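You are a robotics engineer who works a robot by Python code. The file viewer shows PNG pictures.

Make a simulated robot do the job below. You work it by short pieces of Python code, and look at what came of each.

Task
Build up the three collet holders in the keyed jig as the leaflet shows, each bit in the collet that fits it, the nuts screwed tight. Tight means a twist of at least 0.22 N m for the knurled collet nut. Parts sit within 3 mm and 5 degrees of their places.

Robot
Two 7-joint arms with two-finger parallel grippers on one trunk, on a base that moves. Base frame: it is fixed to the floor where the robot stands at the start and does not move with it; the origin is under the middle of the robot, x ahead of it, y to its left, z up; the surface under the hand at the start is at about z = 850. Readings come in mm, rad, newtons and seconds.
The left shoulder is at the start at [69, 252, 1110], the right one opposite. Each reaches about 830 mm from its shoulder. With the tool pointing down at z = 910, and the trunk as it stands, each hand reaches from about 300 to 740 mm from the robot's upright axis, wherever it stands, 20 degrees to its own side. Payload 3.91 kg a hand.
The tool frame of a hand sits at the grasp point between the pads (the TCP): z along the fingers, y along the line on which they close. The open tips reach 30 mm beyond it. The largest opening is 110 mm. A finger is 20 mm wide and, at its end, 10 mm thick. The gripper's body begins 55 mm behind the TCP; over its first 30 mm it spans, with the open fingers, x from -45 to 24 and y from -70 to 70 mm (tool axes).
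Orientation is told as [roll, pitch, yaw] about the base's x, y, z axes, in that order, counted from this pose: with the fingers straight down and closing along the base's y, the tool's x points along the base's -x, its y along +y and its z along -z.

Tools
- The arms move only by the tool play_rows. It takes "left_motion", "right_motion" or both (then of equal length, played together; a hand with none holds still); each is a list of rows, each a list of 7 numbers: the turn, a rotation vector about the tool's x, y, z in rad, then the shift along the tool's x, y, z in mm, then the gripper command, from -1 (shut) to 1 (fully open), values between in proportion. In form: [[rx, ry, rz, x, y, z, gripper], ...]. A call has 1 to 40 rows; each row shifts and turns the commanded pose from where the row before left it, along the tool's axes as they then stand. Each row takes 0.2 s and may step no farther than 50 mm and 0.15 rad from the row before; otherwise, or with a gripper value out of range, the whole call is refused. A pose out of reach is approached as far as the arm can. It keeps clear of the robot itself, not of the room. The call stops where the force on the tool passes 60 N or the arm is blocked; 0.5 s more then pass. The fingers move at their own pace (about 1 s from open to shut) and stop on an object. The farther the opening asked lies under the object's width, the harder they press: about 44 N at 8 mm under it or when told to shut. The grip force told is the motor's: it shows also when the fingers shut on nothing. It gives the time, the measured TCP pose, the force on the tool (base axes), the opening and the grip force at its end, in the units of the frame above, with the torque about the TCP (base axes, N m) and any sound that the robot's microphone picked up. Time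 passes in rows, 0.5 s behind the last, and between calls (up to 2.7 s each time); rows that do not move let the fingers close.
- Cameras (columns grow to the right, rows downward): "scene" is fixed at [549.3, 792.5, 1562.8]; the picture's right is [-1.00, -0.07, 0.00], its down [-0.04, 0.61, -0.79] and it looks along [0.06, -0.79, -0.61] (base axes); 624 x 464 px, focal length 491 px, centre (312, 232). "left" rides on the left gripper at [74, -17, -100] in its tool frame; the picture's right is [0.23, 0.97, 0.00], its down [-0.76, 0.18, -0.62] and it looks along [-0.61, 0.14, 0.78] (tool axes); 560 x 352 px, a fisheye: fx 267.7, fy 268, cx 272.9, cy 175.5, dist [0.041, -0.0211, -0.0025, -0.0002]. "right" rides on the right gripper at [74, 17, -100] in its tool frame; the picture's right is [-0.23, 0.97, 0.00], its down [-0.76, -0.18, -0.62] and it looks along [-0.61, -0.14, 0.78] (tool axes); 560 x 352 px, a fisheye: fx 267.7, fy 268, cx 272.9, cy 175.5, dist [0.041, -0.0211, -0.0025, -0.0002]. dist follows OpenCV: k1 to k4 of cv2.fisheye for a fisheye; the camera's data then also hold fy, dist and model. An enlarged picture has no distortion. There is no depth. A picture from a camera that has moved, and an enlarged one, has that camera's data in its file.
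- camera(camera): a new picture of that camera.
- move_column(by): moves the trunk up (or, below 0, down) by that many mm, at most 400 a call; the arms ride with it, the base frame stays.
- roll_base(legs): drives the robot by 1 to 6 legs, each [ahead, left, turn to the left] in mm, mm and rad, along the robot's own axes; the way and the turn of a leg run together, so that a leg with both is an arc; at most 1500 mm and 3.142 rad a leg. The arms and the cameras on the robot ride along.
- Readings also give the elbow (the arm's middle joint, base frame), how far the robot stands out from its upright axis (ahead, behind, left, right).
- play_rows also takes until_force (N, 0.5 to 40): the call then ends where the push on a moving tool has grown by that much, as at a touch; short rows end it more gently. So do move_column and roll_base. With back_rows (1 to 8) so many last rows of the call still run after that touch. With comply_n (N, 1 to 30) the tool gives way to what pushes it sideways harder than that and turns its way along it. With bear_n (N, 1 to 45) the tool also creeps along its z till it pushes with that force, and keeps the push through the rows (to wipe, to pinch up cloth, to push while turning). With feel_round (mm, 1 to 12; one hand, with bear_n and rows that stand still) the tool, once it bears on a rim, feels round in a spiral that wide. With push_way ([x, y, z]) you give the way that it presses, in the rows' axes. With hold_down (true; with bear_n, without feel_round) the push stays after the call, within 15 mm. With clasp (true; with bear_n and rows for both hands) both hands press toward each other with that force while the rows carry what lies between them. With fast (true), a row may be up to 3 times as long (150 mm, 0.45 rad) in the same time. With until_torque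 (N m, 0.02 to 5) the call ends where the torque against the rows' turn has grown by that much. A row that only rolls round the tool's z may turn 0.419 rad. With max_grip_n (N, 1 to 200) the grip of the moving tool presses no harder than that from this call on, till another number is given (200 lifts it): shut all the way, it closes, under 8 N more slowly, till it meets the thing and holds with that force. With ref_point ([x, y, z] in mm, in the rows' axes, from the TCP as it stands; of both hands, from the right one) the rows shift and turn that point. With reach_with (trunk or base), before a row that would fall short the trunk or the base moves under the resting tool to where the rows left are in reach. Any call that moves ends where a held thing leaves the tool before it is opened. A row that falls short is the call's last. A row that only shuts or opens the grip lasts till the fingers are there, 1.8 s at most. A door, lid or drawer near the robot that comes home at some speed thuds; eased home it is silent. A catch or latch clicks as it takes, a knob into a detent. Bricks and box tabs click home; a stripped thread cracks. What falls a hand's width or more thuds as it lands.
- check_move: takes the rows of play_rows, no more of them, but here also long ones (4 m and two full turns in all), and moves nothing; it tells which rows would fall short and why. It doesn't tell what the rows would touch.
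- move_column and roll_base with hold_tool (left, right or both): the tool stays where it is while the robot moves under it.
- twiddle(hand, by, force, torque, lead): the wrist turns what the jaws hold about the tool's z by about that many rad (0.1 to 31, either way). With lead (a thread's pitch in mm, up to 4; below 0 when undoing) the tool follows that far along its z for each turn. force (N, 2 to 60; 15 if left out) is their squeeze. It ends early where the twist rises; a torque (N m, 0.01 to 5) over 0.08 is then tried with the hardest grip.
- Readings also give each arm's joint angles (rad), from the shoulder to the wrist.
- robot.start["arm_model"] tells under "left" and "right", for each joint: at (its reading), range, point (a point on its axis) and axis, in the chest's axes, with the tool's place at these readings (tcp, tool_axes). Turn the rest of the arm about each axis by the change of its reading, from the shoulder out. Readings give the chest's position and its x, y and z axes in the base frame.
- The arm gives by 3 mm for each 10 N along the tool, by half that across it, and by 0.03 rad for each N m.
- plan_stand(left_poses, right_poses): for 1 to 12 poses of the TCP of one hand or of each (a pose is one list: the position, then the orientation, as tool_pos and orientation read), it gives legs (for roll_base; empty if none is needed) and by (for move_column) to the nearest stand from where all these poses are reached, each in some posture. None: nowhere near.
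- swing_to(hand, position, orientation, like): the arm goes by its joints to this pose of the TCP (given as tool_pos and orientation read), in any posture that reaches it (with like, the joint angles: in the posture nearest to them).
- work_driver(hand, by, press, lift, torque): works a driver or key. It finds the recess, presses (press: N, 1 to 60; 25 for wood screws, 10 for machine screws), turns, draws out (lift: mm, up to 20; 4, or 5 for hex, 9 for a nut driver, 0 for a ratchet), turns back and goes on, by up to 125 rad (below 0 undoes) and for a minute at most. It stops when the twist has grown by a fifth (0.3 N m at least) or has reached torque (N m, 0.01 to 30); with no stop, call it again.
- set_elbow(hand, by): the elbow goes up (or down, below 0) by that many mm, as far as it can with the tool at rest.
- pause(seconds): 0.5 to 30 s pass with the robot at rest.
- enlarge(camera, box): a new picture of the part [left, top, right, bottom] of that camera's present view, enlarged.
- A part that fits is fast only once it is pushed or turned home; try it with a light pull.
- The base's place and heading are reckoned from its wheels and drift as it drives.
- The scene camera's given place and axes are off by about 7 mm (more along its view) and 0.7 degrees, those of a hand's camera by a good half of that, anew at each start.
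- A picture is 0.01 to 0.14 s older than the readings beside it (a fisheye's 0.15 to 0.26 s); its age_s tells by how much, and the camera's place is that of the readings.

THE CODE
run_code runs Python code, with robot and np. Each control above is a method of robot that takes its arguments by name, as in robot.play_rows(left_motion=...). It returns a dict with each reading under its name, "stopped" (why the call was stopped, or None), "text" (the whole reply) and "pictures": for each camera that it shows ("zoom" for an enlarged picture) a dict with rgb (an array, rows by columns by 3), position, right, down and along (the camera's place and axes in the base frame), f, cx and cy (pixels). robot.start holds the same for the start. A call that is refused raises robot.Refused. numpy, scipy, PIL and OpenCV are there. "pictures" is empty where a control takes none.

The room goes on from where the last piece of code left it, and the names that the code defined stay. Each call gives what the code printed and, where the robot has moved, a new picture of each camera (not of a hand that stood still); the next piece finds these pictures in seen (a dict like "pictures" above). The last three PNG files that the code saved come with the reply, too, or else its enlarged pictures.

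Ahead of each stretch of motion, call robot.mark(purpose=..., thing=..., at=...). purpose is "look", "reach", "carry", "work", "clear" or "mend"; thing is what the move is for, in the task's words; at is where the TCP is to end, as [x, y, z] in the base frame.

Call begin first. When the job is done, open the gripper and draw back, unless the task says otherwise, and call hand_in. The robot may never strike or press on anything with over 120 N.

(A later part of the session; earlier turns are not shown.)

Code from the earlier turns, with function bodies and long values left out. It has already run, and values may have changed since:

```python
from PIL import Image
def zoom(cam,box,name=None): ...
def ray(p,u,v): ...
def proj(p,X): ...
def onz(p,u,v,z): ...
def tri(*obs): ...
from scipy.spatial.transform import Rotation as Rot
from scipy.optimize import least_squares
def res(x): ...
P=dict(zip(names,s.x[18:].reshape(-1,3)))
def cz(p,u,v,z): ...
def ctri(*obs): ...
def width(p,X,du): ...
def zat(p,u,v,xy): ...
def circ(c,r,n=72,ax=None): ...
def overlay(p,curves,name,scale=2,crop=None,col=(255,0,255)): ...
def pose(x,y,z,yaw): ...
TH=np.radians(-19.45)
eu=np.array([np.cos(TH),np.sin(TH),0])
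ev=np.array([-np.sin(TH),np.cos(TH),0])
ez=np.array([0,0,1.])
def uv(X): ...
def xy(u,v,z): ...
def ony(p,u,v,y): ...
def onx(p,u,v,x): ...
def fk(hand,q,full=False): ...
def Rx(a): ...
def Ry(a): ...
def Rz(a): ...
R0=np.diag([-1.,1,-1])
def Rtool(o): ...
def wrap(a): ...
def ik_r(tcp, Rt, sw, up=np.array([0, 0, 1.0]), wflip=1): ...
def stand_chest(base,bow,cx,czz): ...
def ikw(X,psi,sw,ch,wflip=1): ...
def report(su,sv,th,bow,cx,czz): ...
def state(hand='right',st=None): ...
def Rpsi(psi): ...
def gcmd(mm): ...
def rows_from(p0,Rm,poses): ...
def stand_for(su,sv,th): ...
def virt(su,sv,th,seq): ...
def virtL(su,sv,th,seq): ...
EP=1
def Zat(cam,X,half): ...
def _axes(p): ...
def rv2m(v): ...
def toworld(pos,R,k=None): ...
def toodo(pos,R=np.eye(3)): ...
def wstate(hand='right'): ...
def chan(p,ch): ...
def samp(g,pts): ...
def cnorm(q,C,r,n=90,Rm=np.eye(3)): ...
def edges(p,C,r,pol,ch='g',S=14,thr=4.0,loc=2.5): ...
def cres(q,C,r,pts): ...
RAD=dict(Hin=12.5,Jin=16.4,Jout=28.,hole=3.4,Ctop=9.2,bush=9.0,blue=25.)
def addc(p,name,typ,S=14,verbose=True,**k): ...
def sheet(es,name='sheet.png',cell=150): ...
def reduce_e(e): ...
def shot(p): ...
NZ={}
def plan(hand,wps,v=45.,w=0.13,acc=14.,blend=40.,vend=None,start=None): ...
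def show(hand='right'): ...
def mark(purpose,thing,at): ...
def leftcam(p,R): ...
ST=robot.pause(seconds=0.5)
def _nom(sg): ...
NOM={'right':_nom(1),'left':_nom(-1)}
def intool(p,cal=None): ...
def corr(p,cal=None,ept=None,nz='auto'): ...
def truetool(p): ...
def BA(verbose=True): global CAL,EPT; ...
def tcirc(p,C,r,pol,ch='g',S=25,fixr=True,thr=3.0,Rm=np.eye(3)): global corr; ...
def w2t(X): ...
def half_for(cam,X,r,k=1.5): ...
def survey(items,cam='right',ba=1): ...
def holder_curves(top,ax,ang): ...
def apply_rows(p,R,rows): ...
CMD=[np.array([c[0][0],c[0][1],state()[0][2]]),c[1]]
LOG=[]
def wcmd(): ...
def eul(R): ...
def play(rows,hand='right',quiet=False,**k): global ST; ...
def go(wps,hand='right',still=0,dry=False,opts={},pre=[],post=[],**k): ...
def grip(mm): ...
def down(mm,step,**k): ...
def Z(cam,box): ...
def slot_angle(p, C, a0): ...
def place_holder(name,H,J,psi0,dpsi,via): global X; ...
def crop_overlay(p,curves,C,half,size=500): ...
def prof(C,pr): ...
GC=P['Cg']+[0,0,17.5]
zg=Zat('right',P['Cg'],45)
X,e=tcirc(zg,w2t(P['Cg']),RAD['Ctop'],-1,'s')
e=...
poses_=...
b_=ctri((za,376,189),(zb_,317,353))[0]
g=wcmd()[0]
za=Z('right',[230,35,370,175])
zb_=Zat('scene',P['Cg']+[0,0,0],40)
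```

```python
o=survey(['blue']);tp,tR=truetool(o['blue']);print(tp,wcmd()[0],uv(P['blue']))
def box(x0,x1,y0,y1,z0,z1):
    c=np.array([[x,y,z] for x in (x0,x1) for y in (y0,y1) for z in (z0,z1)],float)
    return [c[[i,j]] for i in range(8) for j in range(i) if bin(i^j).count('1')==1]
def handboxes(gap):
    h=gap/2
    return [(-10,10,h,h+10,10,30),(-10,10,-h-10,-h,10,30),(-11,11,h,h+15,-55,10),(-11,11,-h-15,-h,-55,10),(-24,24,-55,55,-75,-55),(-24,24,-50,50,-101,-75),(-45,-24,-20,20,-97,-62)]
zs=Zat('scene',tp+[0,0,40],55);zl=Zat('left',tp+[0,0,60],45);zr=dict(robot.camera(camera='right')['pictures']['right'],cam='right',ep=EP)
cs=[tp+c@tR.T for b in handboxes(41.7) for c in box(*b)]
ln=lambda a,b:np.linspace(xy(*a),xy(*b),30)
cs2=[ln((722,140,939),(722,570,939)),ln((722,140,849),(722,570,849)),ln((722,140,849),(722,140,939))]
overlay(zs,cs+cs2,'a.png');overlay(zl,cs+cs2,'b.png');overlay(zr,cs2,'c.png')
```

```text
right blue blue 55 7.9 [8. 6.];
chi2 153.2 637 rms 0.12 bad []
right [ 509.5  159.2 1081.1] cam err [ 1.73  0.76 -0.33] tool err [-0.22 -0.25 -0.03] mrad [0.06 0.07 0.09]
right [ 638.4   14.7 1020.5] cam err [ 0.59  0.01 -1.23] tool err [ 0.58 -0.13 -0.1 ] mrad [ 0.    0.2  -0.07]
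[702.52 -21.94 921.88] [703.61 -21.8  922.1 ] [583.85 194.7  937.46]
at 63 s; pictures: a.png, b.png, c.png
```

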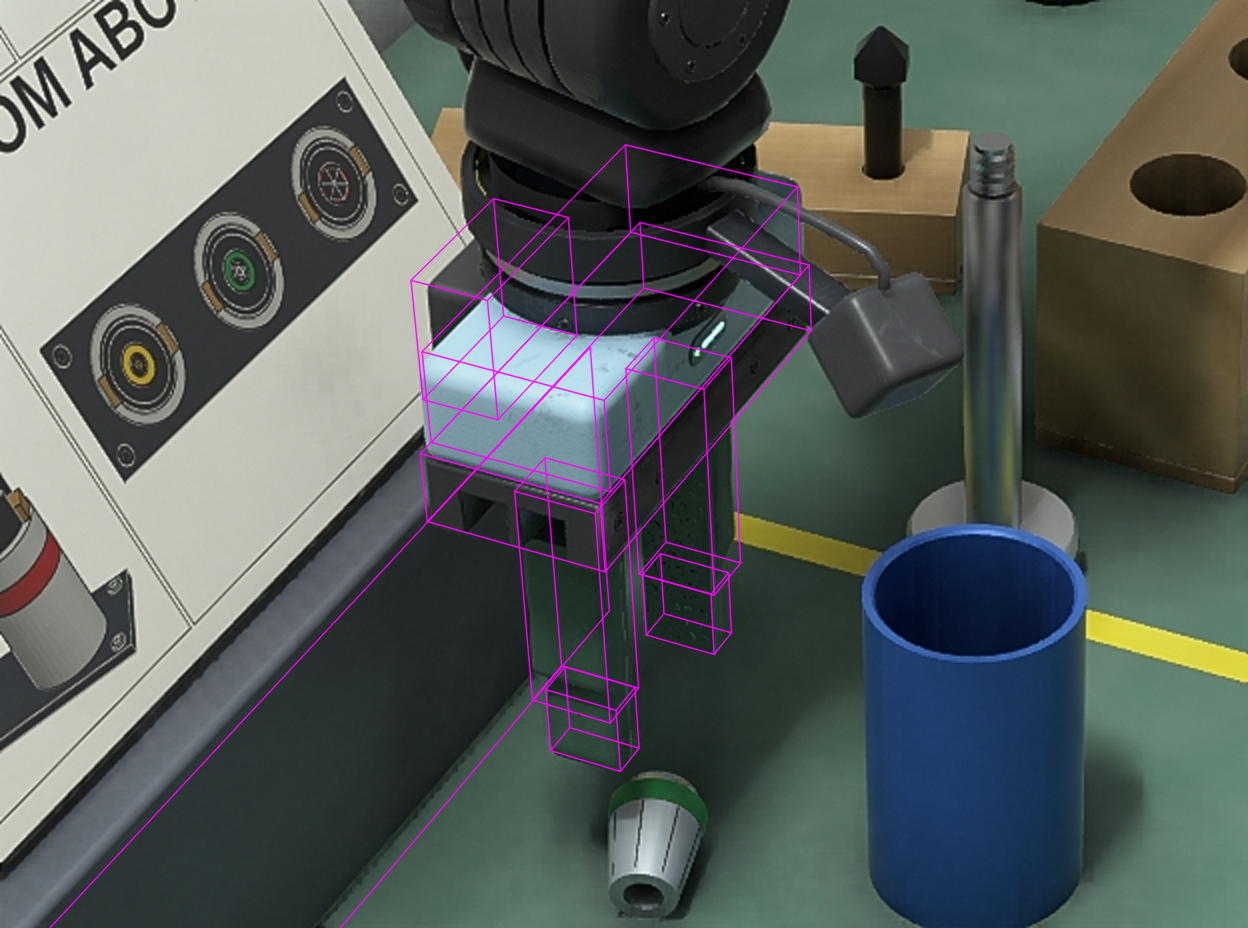

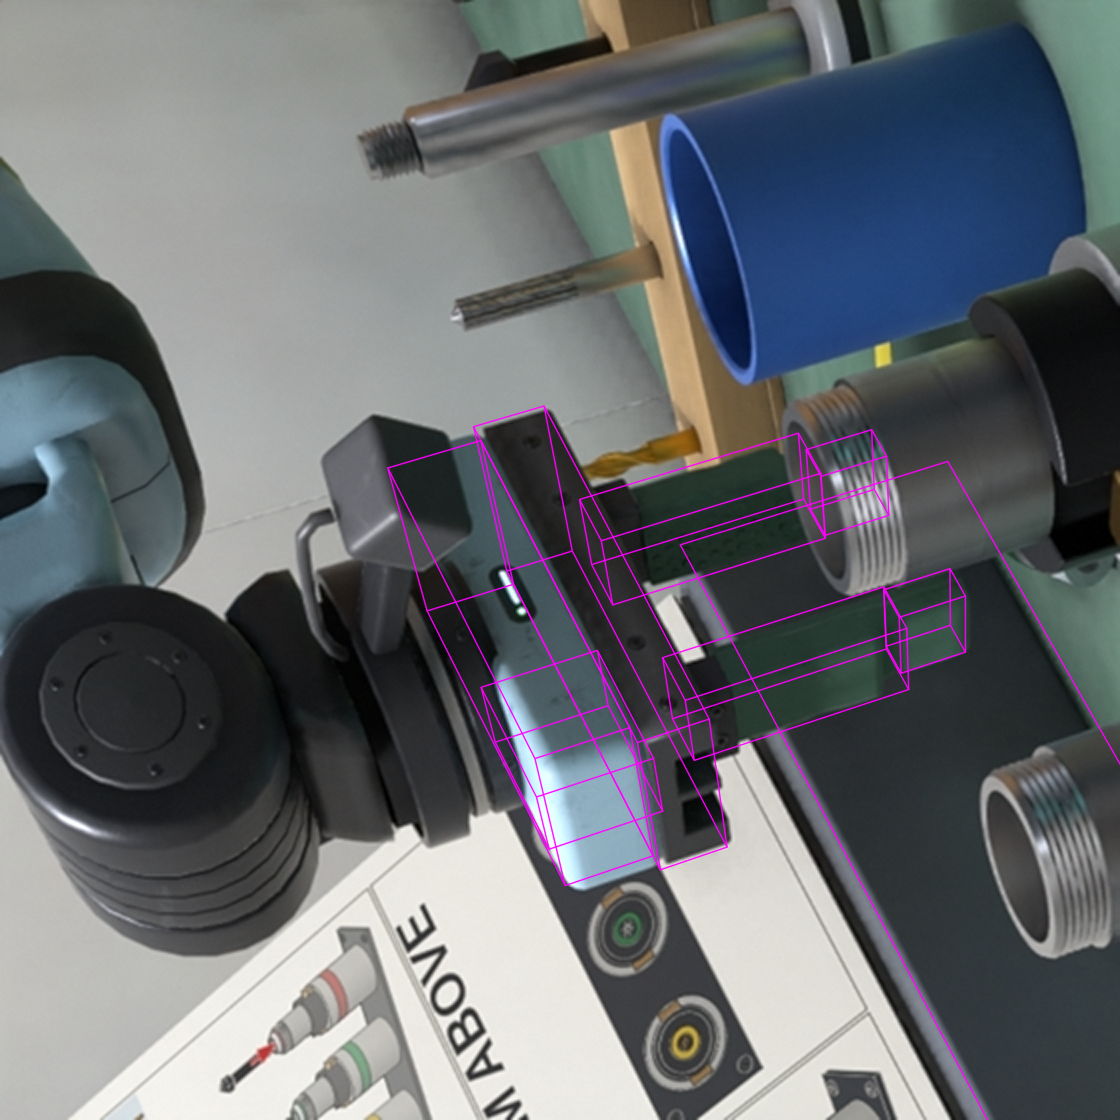

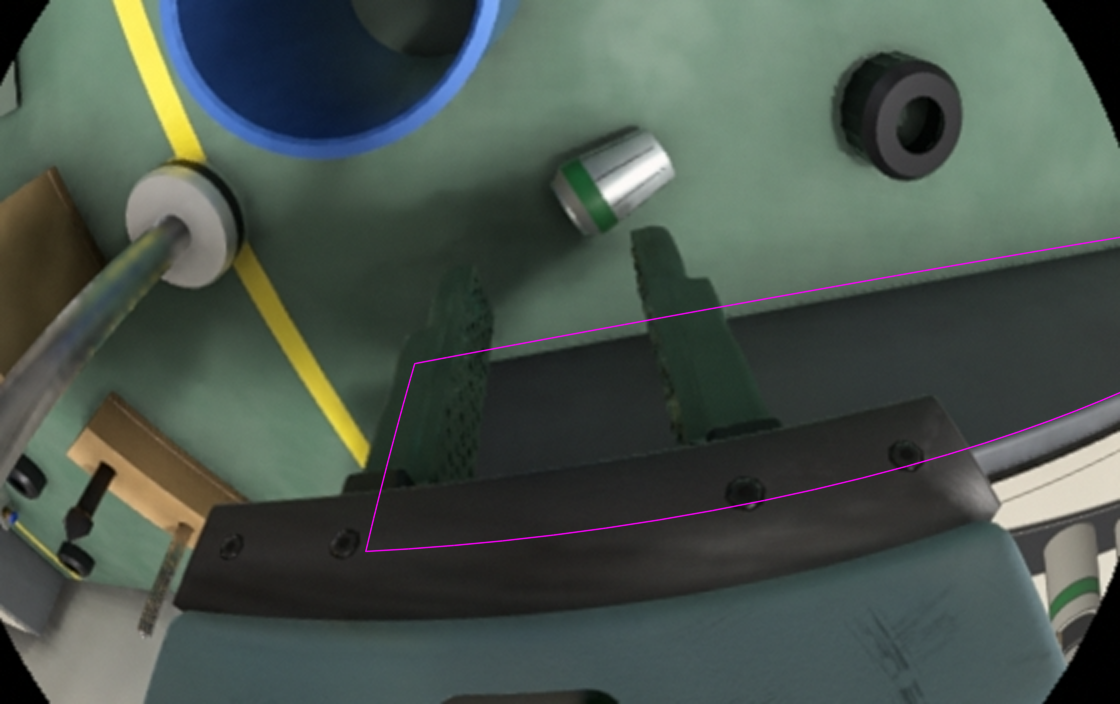

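```python
def boxpts(b,d=4):
    ax=[np.linspace(b[2*i],b[2*i+1],max(2,int(abs(b[2*i+1]-b[2*i])/d)+1)) for i in range(3)]
    G=np.stack(np.meshgrid(*ax,indexing='ij'),-1);m=np.ones(G.shape[:3],bool);m[1:-1,1:-1,1:-1]=False;return G[m]
def handpts(gap):
    hb=handboxes(gap)
    d={'finger':np.vstack([boxpts(b,3) for b in hb[:4]]),'body':np.vstack([boxpts(b) for b in hb[4:]])}
    d['cam']=NOM['right'][0]+boxpts((-14,14,-14,14,-27,2))@NOM['right'][1].T
    w=[circ([0,0,z],45,24) for z in range(-160,-100,10)]+[circ([0,0,-190+62*np.sin(a)],62*np.cos(a),24) for a in np.linspace(-1.5,0.7,9)]
    d['wrist']=np.vstack(w);return d
def sd_box(X,c,h,ang=0):
    q=np.abs((X-c)@Rz(np.radians(ang)))-h;return np.linalg.norm(np.maximum(q,0),axis=1)+np.minimum(q.max(1),0)
def sd_cyl(X,u,v,r,top):
    q=np.stack([np.hypot(X[:,0]-u,X[:,1]-v)-r,X[:,2]-top],1);return np.linalg.norm(np.maximum(q,0),axis=1)+np.minimum(q.max(1),0)
def sd_board(X,v0,v1):
    n=np.array([-np.cos(.52),0,np.sin(.52)]);q=np.stack([(X-[728,0,936])@n,np.abs(X[:,1]-(v0+v1)/2)-(v1-v0)/2,X[:,2]-1215,730-X[:,0]-5],1)
    q[:,0]=np.maximum(q[:,0],q[:,3]);q=q[:,:3];return np.linalg.norm(np.maximum(q,0),axis=1)+np.minimum(q.max(1),0)
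OB={'table':lambda X:X[:,2]-849,'wall':lambda X:957-X[:,0],'blue':lambda X:sd_cyl(X,583.8,194.7,27.7,937.5),'piston':lambda X:sd_cyl(X,630,79,9,990),
'lbase':lambda X:sd_box(X,[830,355,892],[104,217,44]),'board':lambda X:sd_board(X,138,572),'lbase2':lambda X:sd_box(X,[830,-665,892],[104,217,44]),'board2':lambda X:sd_board(X,-882,-448),
'rack':lambda X:sd_box(X,[613,-98,887],[32,115,39]),'rods':lambda X:sd_box(X,[502,-161,926],[31,31,79]),'cyl':lambda X:sd_box(X,[761,-382,930],[37,37,84],42.5),'cyltop':lambda X:sd_cyl(X,761,-382,17,1057),
'ring':lambda X:sd_cyl(X,590,-291.5,14.5,861.5),'eye':lambda X:sd_cyl(X,594,-352,15,900),'bitrack':lambda X:sd_box(X,[785,-38,864],[86,25,15],19.4)}
for n in 'ygr':
    OB['T'+n]=(lambda n:lambda X:np.minimum(sd_cyl(X,*uv(P['T'+n])[:2],17,P['T'+n][2]),sd_cyl(X,*uv(P['T'+n])[:2],28,945)))(n)
MUV=np.stack([eu,ev,ez],1)
def clear(p,R,gap,lim=25):
    out={}
    for k,pts in handpts(gap).items():
        X=(p+pts@R.T)@MUV
        for n,f in OB.items():
            d=f(X).min()
            if d<lim: out[k+'-'+n]=round(float(d),1)
    return out
def clear_path(poses,lim=25):
    out={}
    for i,(p,R,g_) in enumerate(poses):
        for k,d in clear(p,R,g_,lim).items():
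            if d<out.get(k,(99,))[0]:out[k]=(d,i)
    return out
cb=ctri((za,382,195),(zb_,317,353))[0];ct=cz(za,208,308,cb[2]+4.6);print(uv(cb),uv(ct),np.linalg.norm(ct-cb))
cax=(ct-cb)/np.linalg.norm(ct-cb);az=np.degrees(np.arctan2(-cax@ev,-cax@eu));print(az)
def prof_ax(top,ax,pr):
    Rm=Rot.align_vectors([ax],[[0,0,1]])[0].as_matrix();return [top+circ([0,0,dz],r)@Rm.T for dz,r in pr]
CP=[(0,9.67),(-5.5,12.9),(-11,12.9),(-34,9.5)]
Image.fromarray(np.hstack([crop_overlay(p,prof_ax(ct,cax,CP),(ct+cb)/2,26) for p in (za,zb_)])).save('a.png')
band=ct-8.25*cax
def Rtilt(az,tau,rho=0,flip=False):
    R=Rz(TH+np.radians(az))@Rx(np.radians(rho))@Ry(np.radians(-tau))@R0
    return R@Rz(np.pi) if flip else R
for flip in (False,True):
  for tau in (0,10,20,30,37):
    for rho in (0,-4):
        R=Rtilt(az,tau,rho,flip);c=np.array([4. if flip else -4.,0,24.]);p=band-R@c
        print(flip,tau,rho,clear(p,R,40,15))
```

```text
[651.81 250.3  858.41] [663.   218.26 863.01] 34.25030136628488
109.25783652934794
False 0 0 {'finger-table': 6.9, 'body-blue': 3.4, 'body-lbase': 6.7, 'body-board': 8.1}
False 0 -4 {'finger-table': 4.8, 'finger-blue': 14.5, 'body-blue': -0.6, 'body-lbase': 13.1, 'body-board': 14.5}
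False 10 0 {'finger-table': 4.6, 'body-blue': 2.6, 'body-lbase': 0.2, 'body-board': 1.3}
False 10 -4 {'finger-table': 2.5, 'finger-blue': 14.5, 'body-blue': -1.8, 'body-lbase': 5.7, 'body-board': 7.4}
False 20 0 {'finger-table': 2.5, 'body-blue': 3.5, 'body-lbase': -4.3, 'body-board': -4.8}
False 20 -4 {'finger-table': 0.4, 'body-blue': -1.3, 'body-lbase': 0.4, 'body-board': -0.4}
False 30 0 {'finger-table': 0.7, 'finger-board': 14.3, 'body-blue': 5.9, 'body-lbase': -9.2, 'body-board': -10.2}
False 30 -4 {'finger-table': -1.4, 'body-blue': 0.8, 'body-lbase': -4.8, 'body-board': -5.4}
False 37 0 {'finger-table': -0.3, 'finger-lbase': 13.0, 'finger-board': 12.0, 'body-blue': 11.1, 'body-lbase': -12.5, 'body-board': -14.3, 'wrist-lbase': 12.3, 'wrist-board': 6.1}
False 37 -4 {'finger-table': -2.4, 'body-blue': 7.6, 'body-lbase': -8.4, 'body-board': -10.0, 'wrist-piston': 8.1, 'wrist-board': 12.6}
True 0 0 {'finger-table': 6.9, 'body-blue': 3.4, 'body-lbase': 6.7, 'body-board': 8.1}
True 0 -4 {'finger-table': 4.8, 'finger-blue': 14.5, 'body-blue': -0.6, 'body-lbase': 13.1, 'body-board': 14.5}
True 10 0 {'finger-table': 4.6, 'body-blue': 2.6, 'body-lbase': 0.2, 'body-board': 1.3}
True 10 -4 {'finger-table': 2.5, 'finger-blue': 14.5, 'body-blue': -1.8, 'body-lbase': 5.7, 'body-board': 7.4}
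True 20 0 {'finger-table': 2.5, 'body-blue': 3.5, 'body-lbase': -4.3, 'body-board': -4.8}
True 20 -4 {'finger-table': 0.4, 'body-blue': -1.3, 'body-lbase': 0.4, 'body-board': -0.4}
True 30 0 {'finger-table': 0.7, 'finger-board': 14.3, 'body-blue': 5.9, 'body-lbase': -9.2, 'body-board': -10.2}
True 30 -4 {'finger-table': -1.4, 'body-blue': 0.8, 'body-lbase': -4.8, 'body-board': -5.4}
True 37 0 {'finger-table': -0.3, 'finger-lbase': 13.0, 'finger-board': 12.0, 'body-blue': 11.1, 'body-lbase': -12.5, 'body-board': -14.3, 'wrist-lbase': 12.3, 'wrist-board': 6.1}
True 37 -4 {'finger-table': -2.4, 'body-blue': 7.6, 'body-lbase': -8.4, 'body-board': -10.0, 'wrist-piston': 8.1, 'wrist-board': 12.6}
at 63 s; pictures: a.png
```

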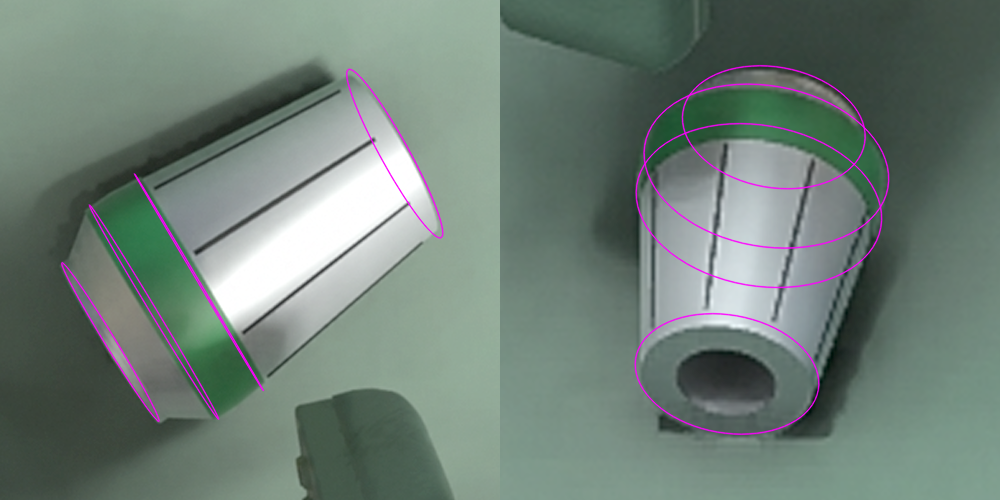

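```python
ct=cz(za,208,308,cb[2]+3.9);cax=(ct-cb)/np.linalg.norm(ct-cb);az=np.degrees(np.arctan2(-cax@ev,-cax@eu));band=ct-8.25*cax;print(az,uv(band),np.degrees(np.arcsin(cax[2])))
ch=(np.array(ST['chest position']),np.array(ST['chest axes']).T)
for flip in (False,True):
  for A in (130,140,150,160):
    R=Rtilt(A,83.5,0,flip);c=np.array([4. if flip else -4.,0,24.5]);p=P['Tg']+[0,0,7]-R@c
    print(flip,A,clear(p,R,36,25))
    po_,Ro_=toodo(p,R)
    for sw in (-25,-10,5,20):
        r=ik_r(ch[1].T@(po_-ch[0]),ch[1].T@Ro_,np.radians(sw),ch[1].T@ez,-1)
        if r: print('    ',sw,r[0],uv(ch[0]+ch[1]@r[1]).round())
```

```text
109.72468436574749 [660.54 225.93 861.37] 6.528166423195747
False 130 {'finger-Tg': 1.0, 'finger-Tr': 5.2, 'body-Tr': -0.9}
     -25 [ 0.99  0.58 -1.18  1.72  2.35 -0.89 -1.49] [ 535.   -2. 1033.]
     -10 [ 1.22  0.63 -1.49  1.72  2.66 -0.76 -1.72] [ 567.   -2. 1082.]
     5 [ 1.45  0.61 -1.8   1.72  3.05 -0.71 -2.01] [ 591.   12. 1132.]
     20 [ 1.66  0.54 -2.1   1.72 -2.84 -0.73 -2.32] [ 607.   38. 1182.]
False 140 {'finger-Tg': 1.0, 'finger-Tr': 15.7, 'body-Tr': 11.3}
     -25 [ 1.06  0.5  -1.2   1.57  2.4  -1.11 -1.55] [ 546.   29. 1040.]
     -10 [ 1.26  0.54 -1.49  1.57  2.67 -1.   -1.73] [ 574.   29. 1085.]
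     5 [ 1.46  0.53 -1.79  1.57  2.98 -0.94 -1.95] [ 595.   41. 1132.]
     20 [ 1.65  0.46 -2.07  1.57 -2.99 -0.94 -2.19] [ 608.   64. 1179.]
False 150 {'finger-Tg': 1.0, 'finger-Tr': 24.2}
     -25 [ 1.12  0.4  -1.23  1.41  2.43 -1.32 -1.6 ] [ 554.   65. 1047.]
     -10 [ 1.3   0.44 -1.5   1.41  2.67 -1.22 -1.76] [ 579.   65. 1089.]
     5 [ 1.48  0.43 -1.78  1.41  2.93 -1.16 -1.93] [ 596.   75. 1132.]
     20 [ 1.64  0.37 -2.05  1.41 -3.08 -1.15 -2.13] [ 606.   95. 1174.]
False 160 {'finger-Tg': 1.0, 'wrist-board': 19.5}
     -25 [ 1.18  0.29 -1.25  1.23  2.44 -1.53 -1.66] [ 558.  105. 1056.]
     -10 [ 1.33  0.32 -1.52  1.23  2.66 -1.45 -1.79] [ 579.  105. 1093.]
     5 [ 1.48  0.31 -1.78  1.23  2.9  -1.39 -1.94] [ 593.  114. 1131.]
     20 [ 1.63  0.26 -2.04  1.23  3.14 -1.37 -2.1 ] [ 600.  131. 1168.]
True 130 {'finger-Tg': 1.0, 'finger-Tr': 5.2, 'body-Tr': -0.9}
     -25 [ 0.99  0.58 -1.18  1.72  2.35 -0.89  1.65] [ 535.   -2. 1033.]
     -10 [ 1.22  0.63 -1.49  1.72  2.66 -0.76  1.42] [ 567.   -2. 1082.]
     5 [ 1.45  0.61 -1.8   1.72  3.05 -0.71  1.13] [ 591.   12. 1132.]
     20 [ 1.66  0.54 -2.1   1.72 -2.84 -0.73  0.82] [ 607.   38. 1182.]
True 140 {'finger-Tg': 1.0, 'finger-Tr': 15.7, 'body-Tr': 11.3}
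     -25 [ 1.06  0.5  -1.2   1.57  2.4  -1.11  1.59] [ 546.   29. 1040.]
     -10 [ 1.26  0.54 -1.49  1.57  2.67 -1.    1.41] [ 574.   29. 1085.]
     5 [ 1.46  0.53 -1.79  1.57  2.98 -0.94  1.19] [ 595.   41. 1132.]
     20 [ 1.65  0.46 -2.07  1.57 -2.99 -0.94  0.95] [ 608.   64. 1179.]
True 150 {'finger-Tg': 1.0, 'finger-Tr': 24.2}
     -25 [ 1.12  0.4  -1.23  1.41  2.43 -1.32  1.54] [ 554.   65. 1047.]
     -10 [ 1.3   0.44 -1.5   1.41  2.67 -1.22  1.38] [ 579.   65. 1089.]
     5 [ 1.48  0.43 -1.78  1.41  2.93 -1.16  1.21] [ 596.   75. 1132.]
     20 [ 1.64  0.37 -2.05  1.41 -3.08 -1.15  1.02] [ 606.   95. 1174.]
True 160 {'finger-Tg': 1.0, 'wrist-board': 19.5}
     -25 [ 1.18  0.29 -1.25  1.23  2.44 -1.53  1.48] [ 558.  105. 1056.]
     -10 [ 1.33  0.32 -1.52  1.23  2.66 -1.45  1.35] [ 579.  105. 1093.]
     5 [ 1.48  0.31 -1.78  1.23  2.9  -1.39  1.2 ] [ 593.  114. 1131.]
     20 [ 1.63  0.26 -2.04  1.23  3.14 -1.37  1.05] [ 600.  131. 1168.]
at 63 s; pictures: none, as the robot has not moved
```

```python
RP=Rtilt(az,0,0.7);cP=np.array([-4.,0,24.7]);GP=band-RP@cP;print(clear(GP,RP,42,15))
wp=[(GP+[0,0,32],RP,42)]
rows_,poses_=plan('right',wp,start=wcmd());print(clear_path(poses_))
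mark('mend','green collet',GP)
go(wp,still=4)
za2=Zat('right',(ct+cb)/2,45);zs2=Zat('scene',band,35)
o=survey(['N1'] if 0 else [],ba=0)
def tool_overlay(p,curves,C,half,size=500):
    global corr
    q=intool(p);_c=corr;corr=lambda *a,**k:q
    try: return crop_overlay(p,curves,np.array(C,float),half,size)
    finally: corr=_c
def c2t(X):
    t,R=wcmd();return (np.array(X)-t)@R
Image.fromarray(np.hstack([tool_overlay(za2,[c2t(c) for c in prof_ax(ct,cax,CP)],c2t((ct+cb)/2),26),crop_overlay(zs2,prof_ax(ct,cax,CP)+[wcmd()[0]+c@wcmd()[1].T for b in handboxes(42)[:2] for c in box(*b)],band+[0,0,10],45)])).save('a.png')
```

```text
{'finger-table': 6.7, 'body-blue': 4.4, 'body-lbase': 5.5, 'body-board': 6.8}
{'finger-board': (22.0, 10), 'body-board': (20.7, 9), 'finger-lbase': (23.0, 10), 'finger-blue': (18.5, 14)}
t 67.8 stop None | pos [697.09  -9.17 917.5 ] uv [660.37 223.47] psi 109.8 tilt [ 0.74 -0.23] | F [0.9, -0.2, 0.2] T [0.0, 0.01, -0.01] gap 41.7 0.0 
  q [1.541, 0.883, -1.63, 1.85, 1.354, -1.374, -0.545] elbow [ 578.  -68. 1178.] chest [257.6, 223.1, 1241.0]
  >> left_mean force: [0.17, 0.15, -0.06]
  >> right_mean force: [-0.04, -0.05, -0.01]
  >> right joints allow a turn about the tool's z of: [3.491, -2.443]
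  meas-cmd [-1.3   1.74 -0.57] [ 0.04 -0.23  0.12]
  err [-1.31  1.74 -0.57] 23 rows
at 68 s; pictures: scene, right, a.png
```

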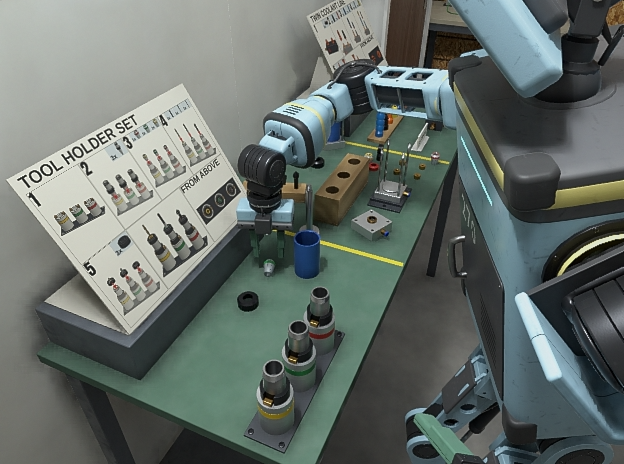

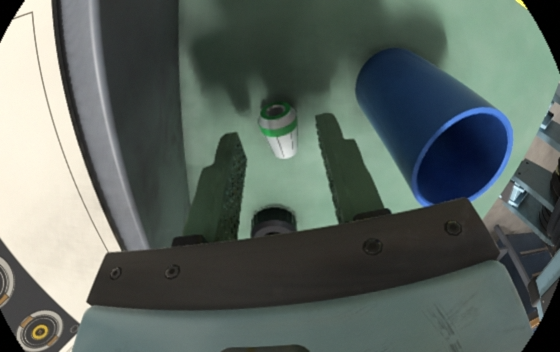

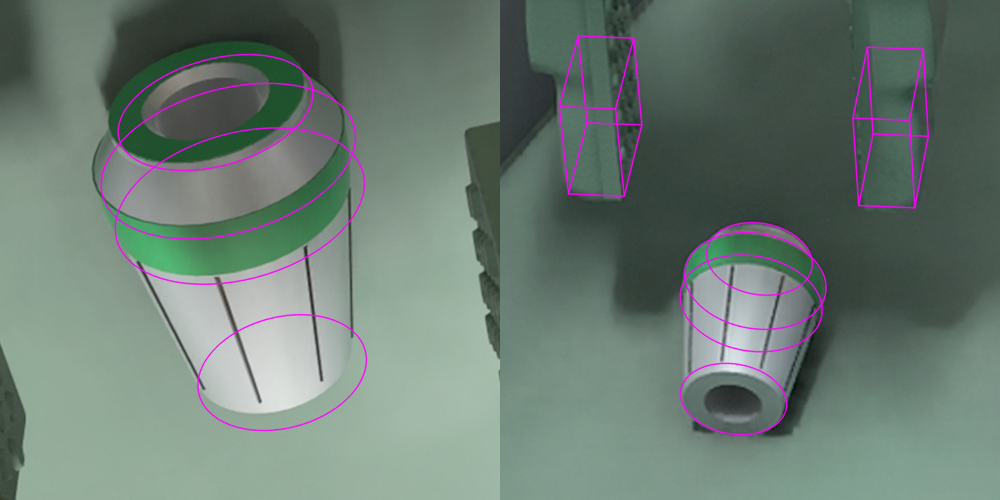

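```python
GP2=GP+RP@[1.3,-0.6,0]
r=go([(GP2,RP,42)],v=6,acc=3,vend=2,opts=dict(until_force=3))
za3=Zat('right',(ct+cb)/2,50);zs3=Zat('scene',band+[0,0,30],45)
Image.fromarray(np.hstack([tool_overlay(za3,[(c-GP)@RP for c in prof_ax(ct,cax,CP)],((ct+cb)/2-GP)@RP,26),crop_overlay(zs3,prof_ax(ct,cax,CP)+[GP+c@RP.T for b in handboxes(42)[:2] for c in box(*b)],band+[0,0,10],45)])).save('a.png')
Image.fromarray(zs3['rgb']).save('b.png')
```

```text
t 69.8 stop None | pos [698.71 -12.46 885.3 ] uv [662.98 220.9 ] psi 109.7 tilt [ 0.74 -0.29] | F [0.3, 0.1, -0.4] T [0.0, 0.02, 0.02] gap 41.7 0.1 
  q [1.499, 0.862, -1.672, 1.796, 1.316, -1.304, -0.56] elbow [ 575.  -66. 1165.] chest [257.1, 223.2, 1241.6]
  >> right joints allow a turn about the tool's z of: [3.665, -2.443]
  meas-cmd [-0.3  -0.26 -0.76] [ 0.04 -0.29  0.  ]
  err [-0.3  -0.26 -0.76] 8 rows
at 70 s; pictures: scene, right, a.png, b.png
```

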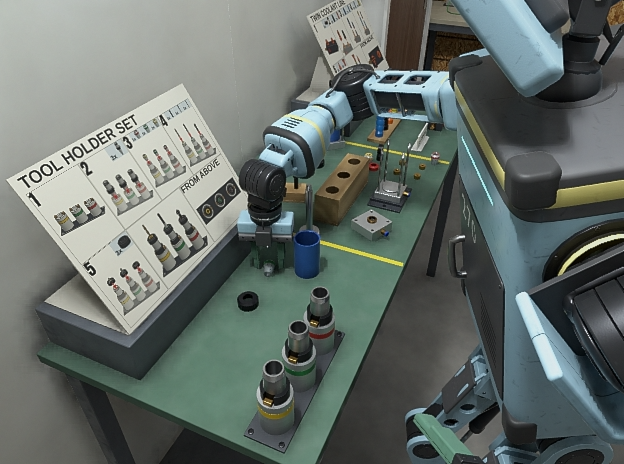

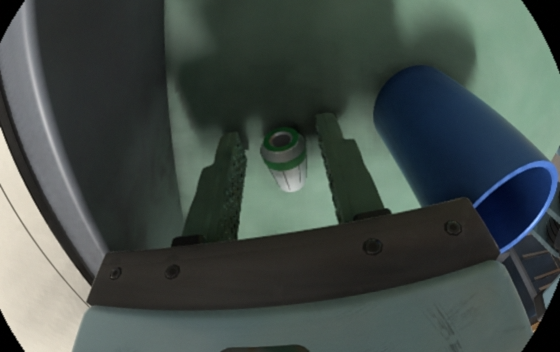

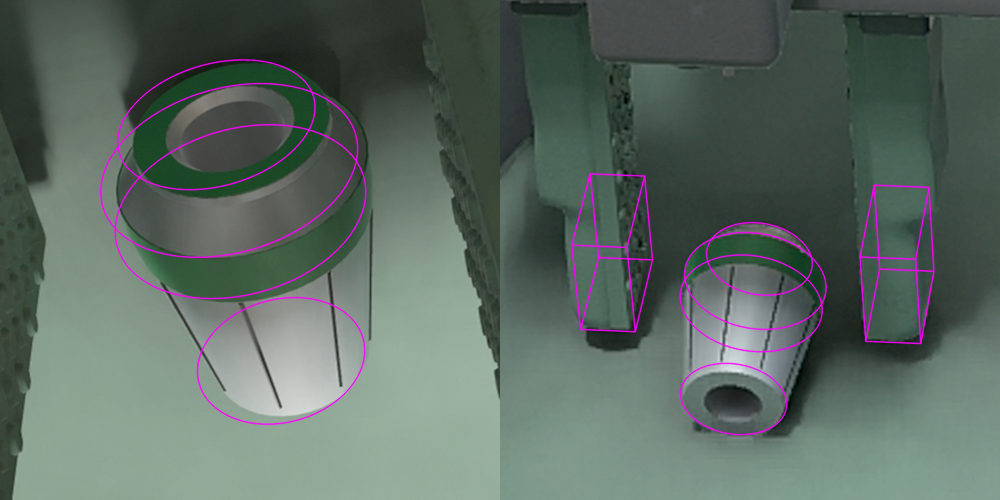

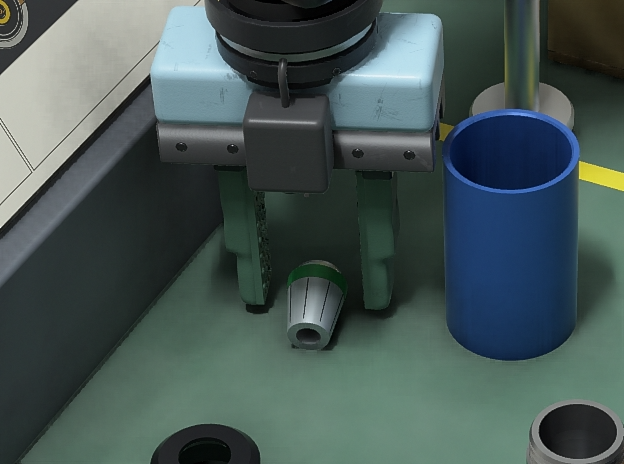

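```python
play([[0,0,0,0,0.6,0,gcmd(33)]]+grip(0))
za4=Z('right',[235,110,330,205])
def fit_circle3(q,pts,C,ax,r):
    def f(x):
        a=Rot.from_rotvec([0,x[3],x[4]]).apply(ax) if abs(ax[0])>0.7 else Rot.from_rotvec([x[3],x[4],0]).apply(ax)
        c=proj(q,prof_ax(x[:3],a,[(0,r)])[0]);A,B=c[:-1],c[1:];d=B-A
        t=np.clip(((pts[:,None]-A)*d).sum(2)/(d*d).sum(1),0,1);return np.linalg.norm(pts[:,None]-A-t[...,None]*d,axis=2).min(1)
    return least_squares(f,[*C,0,0],loss='soft_l1').x
ctT=(ct-GP)@RP;caxT=cax@RP;print(ctT,caxT)
zs4=Zat('scene',band,25)
Image.fromarray(np.hstack([tool_overlay(za4,prof_ax(ctT,caxT,CP),ctT-17*caxT,26),crop_overlay(zs4,prof_ax(ct,cax,CP),band,30)])).save('a.png')
RQ=Rtilt(150,83.5);g=wcmd()[0]
finQ=P['Tg']+[0,0,13.5]-RQ@ctT
wp=[(g+[0,0,60],RP,0),(xy(610,285,1020),Rtilt(122,15)),(xy(530,400,1062),Rtilt(142,62)),(finQ+[0,0,45],RQ)]
rows_,poses_=plan('right',wp,start=wcmd(),v=30,w=0.1);print(len(rows_),clear_path([(p,R,26) for p,R,_ in poses_]))
go(wp+[(finQ,RQ)],dry=True,v=30,w=0.1)
```

```text
t 70.8 stop None | pos [699.2  -11.96 886.3 ] uv [663.28 221.54] psi 109.7 tilt [ 0.74 -0.29] | F [-0.4, 0.0, 0.3] T [0.03, 0.02, 0.04] gap 23.6 44.1 
  q [1.499, 0.86, -1.672, 1.798, 1.316, -1.306, -0.559] elbow [ 576.  -65. 1165.] chest [257.0, 223.1, 1241.6]
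  >> right joints allow a turn about the tool's z of: [3.665, -2.443]
  meas-cmd [0.8  0.24 0.23] [ 0.04 -0.29  0.  ]
[ 4.2   0.01 23.76] [ 0.99  0.   -0.11]
21 {'finger-table': (15.2, 0), 'body-blue': (12.7, 0), 'body-lbase': (13.1, 0), 'body-board': (10.6, 0), 'finger-blue': (24.5, 2)}
NOT MOVED 23 every row is in reach
at 71 s; pictures: scene, right, a.png
```

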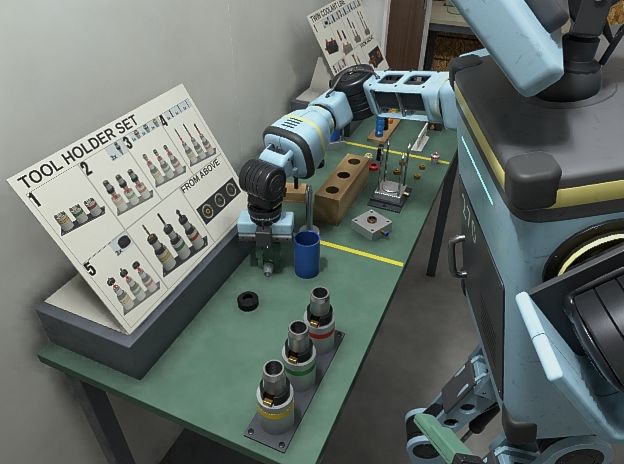

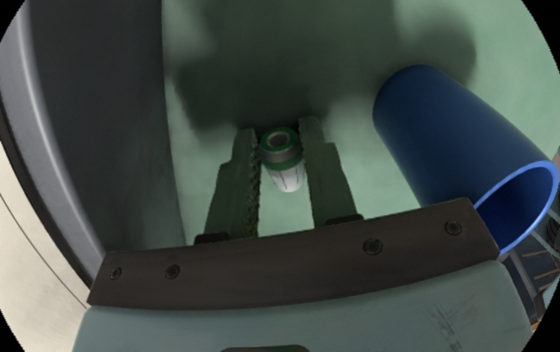

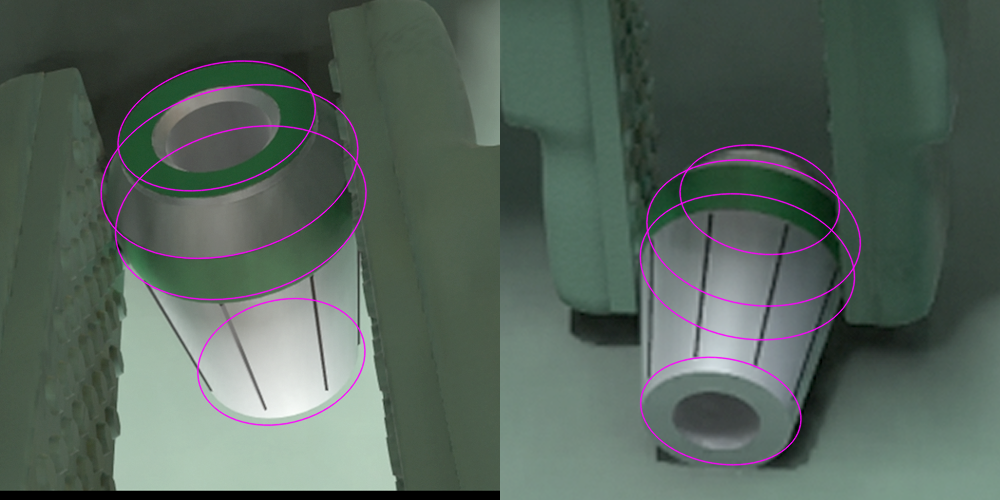

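```python
mark('carry','green collet',finQ)
go(wp,v=30,w=0.1,acc=8,still=4)
za5=Z('right',[235,115,345,225]);zs5=Zat('scene',P['Tg']+[0,0,25],30);zl5=Zat('left',P['Tg']+[0,0,25],35)
for n in ('Tg',): addc(zl5,n,'Hin')
survey(['Ty','Tr'],cam='left')
t,R=wcmd();cs=prof_ax(t+R@ctT,R@caxT,CP)+[circ(P['Tg'],12.87)]
Image.fromarray(np.hstack([tool_overlay(za5,prof_ax(ctT,caxT,CP)+[c2t(cs[-1])],ctT-25*caxT,35)]+[crop_overlay(p,cs,P['Tg']+[0,0,28],42) for p in (zs5,zl5)])).save('a.png')
```

```text
t 76.3 stop None | pos [ 617.82  259.35 1049.7 ] uv [496.21 450.27] psi 151.4 tilt [ -1.2  -83.42] | F [0.6, -1.6, -1.1] T [-0.02, 0.0, -0.01] gap 23.6 44.0 
  q [1.175, 0.433, -1.164, 1.531, 2.436, -1.293, -1.461] elbow [ 564.   58. 1063.] chest [257.6, 223.1, 1241.0]
  >> left_mean force: [0.22, 0.06, -0.15]
  >> right_mean force: [0.27, 0.13, -0.59]
  >> right joints allow a turn about the tool's z of: [4.712, -1.745]
  meas-cmd [-0.96 -0.13  0.07] [-1.2   0.08  1.38]
  err [-0.96 -0.13  0.07] 27 rows
   left Tg Hin 63 8.3 [-5.  9.];   left Ty Hin 90 12.0 [-7. 10.];   left Tr Hin 79 10.8 [-5. 12.];
chi2 158.4 655 rms 0.12 bad []
right [ 638.4   14.7 1020.5] cam err [ 0.6   0.01 -1.26] tool err [ 0.59 -0.13 -0.12] mrad [ 0.    0.21 -0.07]
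left [ 358.7  629.4 1116.7] cam err [0.89 0.63 1.28] tool err [ 0.17 -0.42  0.01] mrad [ 0.25  0.44 -0.39]
at 76 s; pictures: scene, right, sheet.png, a.png
```

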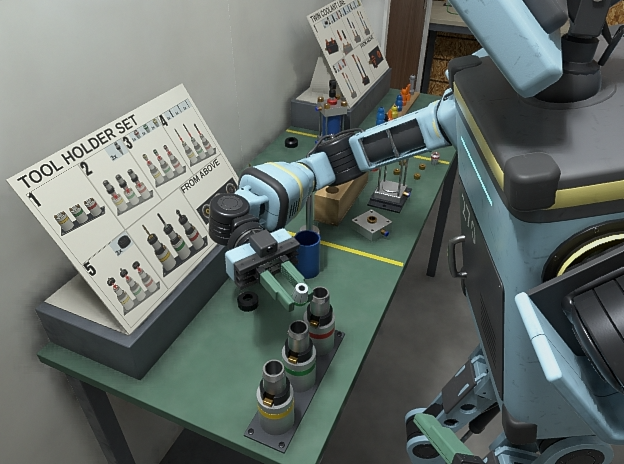

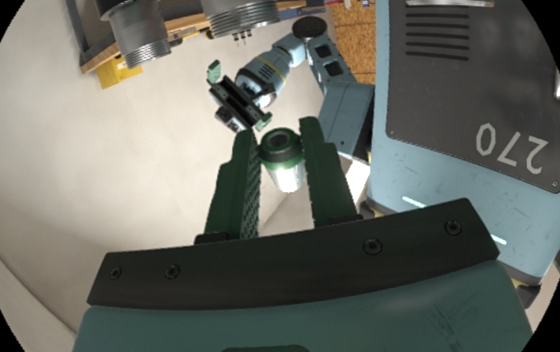

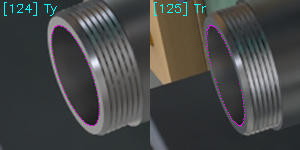

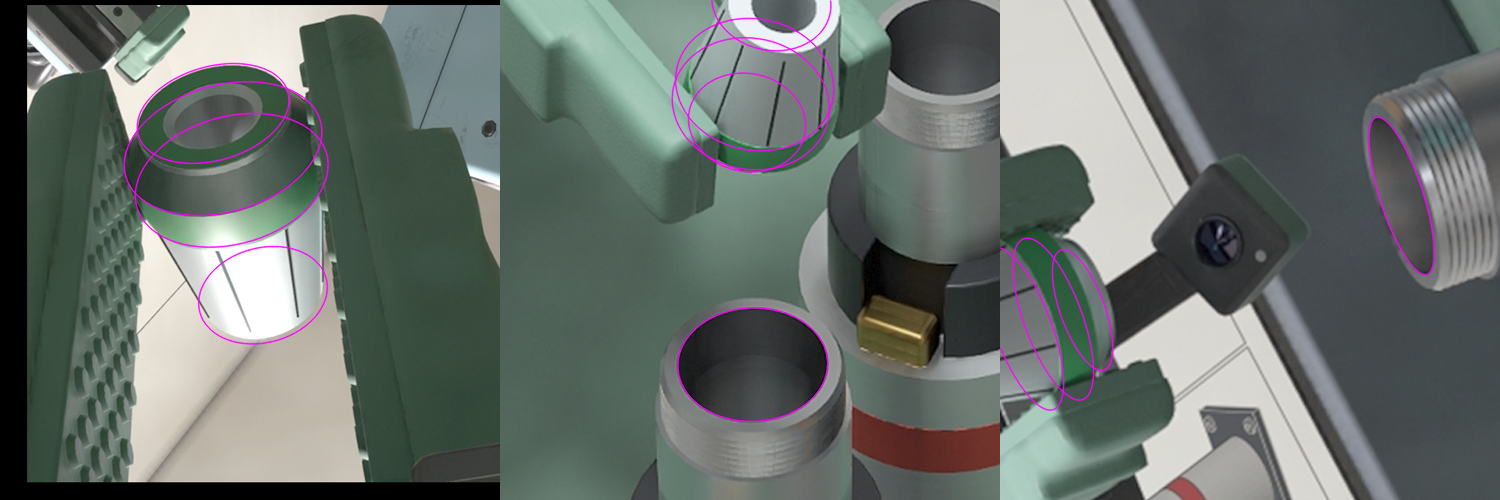

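```python
RQ=Rtilt(150,83.5,0,True);finQ=P['Tg']+[0,0,13.5]-RQ@ctT;print(RQ@caxT)
mark('mend','green collet',finQ+[0,0,45])
ST=robot.set_elbow(hand='right',by=80);show()
t,R=wcmd();print(state()[0]-CMD[0])
wp=[((t+finQ+[0,0,42])/2+[0,0,3],R@Rz(np.pi/2)),(finQ+[0,0,42],RQ)]
rows_,poses_=plan('right',wp,start=wcmd(),v=30,w=0.145);print(len(rows_),clear_path([(p,R,26) for p,R,_ in poses_],40))
go(wp,v=30,w=0.145,dry=True)
zz=Z('scene',[270,165,350,265])
```

```text
[0. 0. 1.]
t 77.5 stop None | pos [ 617.58  259.68 1049.8 ] uv [495.86 450.51] psi 151.7 tilt [ -1.49 -83.54] | F [0.3, 0.3, -0.5] T [-0.04, 0.01, 0.01] gap 23.6 44.1 
  q [1.497, 0.48, -1.644, 1.529, 2.854, -1.14, -1.761] elbow [ 601.   58. 1148.] chest [257.1, 223.2, 1241.6]
[-0.96  0.17  0.17]
24 {'finger-Tg': (29.1, 15)}
NOT MOVED 24 every row is in reach
at 77 s; pictures: scene, 345_zoom.png
```

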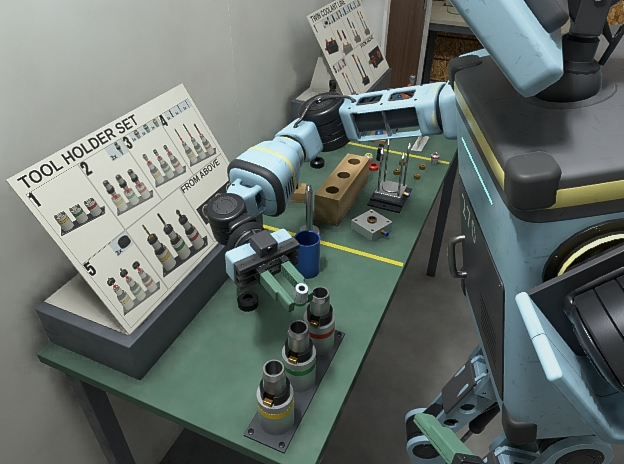

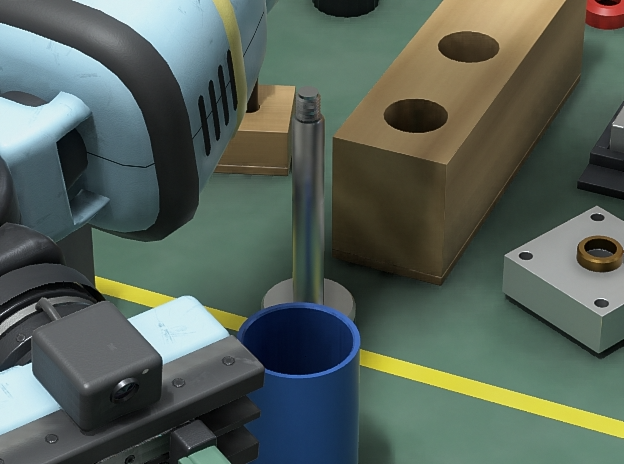

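```python
st=np.array([0.12,0.25,0.36,0.4,0.4,0.4,0.4,0.36,0.28,0.17]);st*=np.pi/st.sum()
play([[0,0,float(a),0,0,0,-1] for a in st]+[[0]*6+[-1]]*4)
def look3(T):
    global za5,zs5,zl5
    za5=Z('right',[225,115,345,235]);zs5=Zat('scene',P[T]+[0,0,25],30);zl5=Zat('left',P[T]+[0,0,25],35)
    if shot(zl5) not in NZ: survey(['Ty','Tg','Tr'],cam='left')
    t,R=wcmd();cs=prof_ax(t+R@ctT,R@caxT,CP)+[circ(P[T],12.87)];print('top rel',t+R@ctT-P[T],R@caxT)
    Image.fromarray(np.hstack([tool_overlay(za5,prof_ax(ctT,caxT,CP)+[c2t(cs[-1])],ctT-25*caxT,35)]+[crop_overlay(p,cs,P[T]+[0,0,32],45) for p in (zs5,zl5)])).save('a.png')
look3('Tg')
```

```text
t 80.3 stop None | pos [ 618.87  261.89 1047.8 ] uv [496.35 453.01] psi -28.8 tilt [ 0.92 83.54] | F [-0.6, -1.3, -1.6] T [-0.02, 0.01, -0.02] gap 23.6 44.2 
  q [1.25, 0.452, -1.286, 1.517, 2.539, -1.25, 1.604] elbow [ 576.   59. 1084.] chest [257.2, 223.1, 1241.4]
  >> left_mean force: [-0.02, -0.02, 0.02]
  >> right_mean force: [0.18, -0.12, -0.47]
  >> right joints allow a turn about the tool's z of: [1.571, -4.887]
  meas-cmd [ 0.34  2.37 -1.83] [0.92 0.04 1.24]
top rel [-0.51  0.82 66.68] [0. 0. 1.]
at 80 s; pictures: scene, right, a.png
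```

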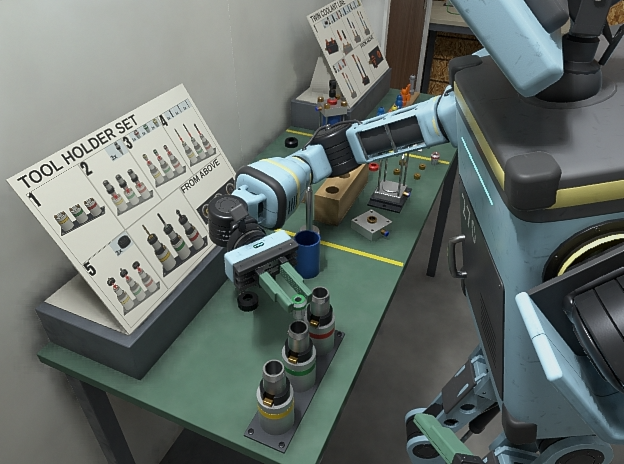

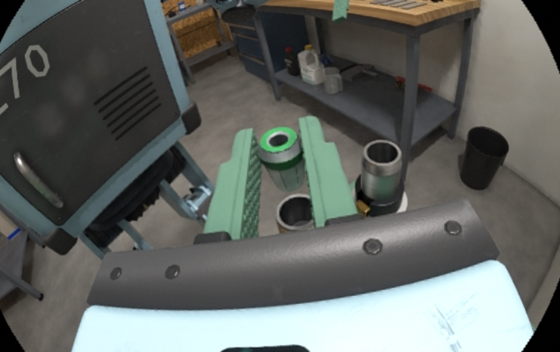

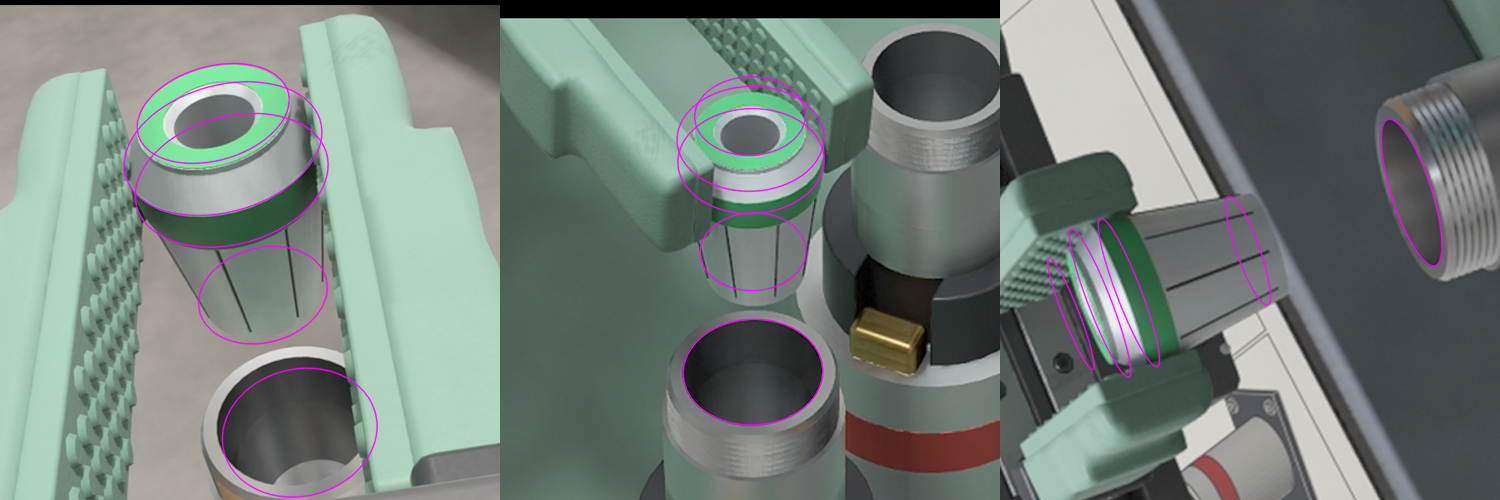

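```python
E=toworld(np.array(ST['right_elbow']),np.eye(3))[0];t,R=wstate();W=t-190*R[:,2];S=toworld(ch[0]+ch[1]@[20,-252,0],np.eye(3))[0]
nrm=np.cross(E-S,W-E);nrm/=np.linalg.norm(nrm);fd=(W-E)/np.linalg.norm(W-E);inn=np.cross(nrm,fd);E2=E+30*inn;fd=(W-E2)/np.linalg.norm(W-E2)
cs=prof_ax(E,nrm,[(45,52),(-45,52)])+prof_ax(E2,fd,[(90,50),(150,62),(230,62)])+[np.array([S,E,W])]
zl=Zat('left',(E+W)/2,60);zs=Zat('scene',(E+W)/2,75)
overlay(zl,cs,'b.png');overlay(zs,cs,'c.png');print(uv(E),uv(W),nrm)
```

```text
[ 575.67   62.97 1084.  ] [ 660.37  359.53 1069.18] [ 0.4  -0.23  0.89]
at 80 s; pictures: b.png, c.png
```

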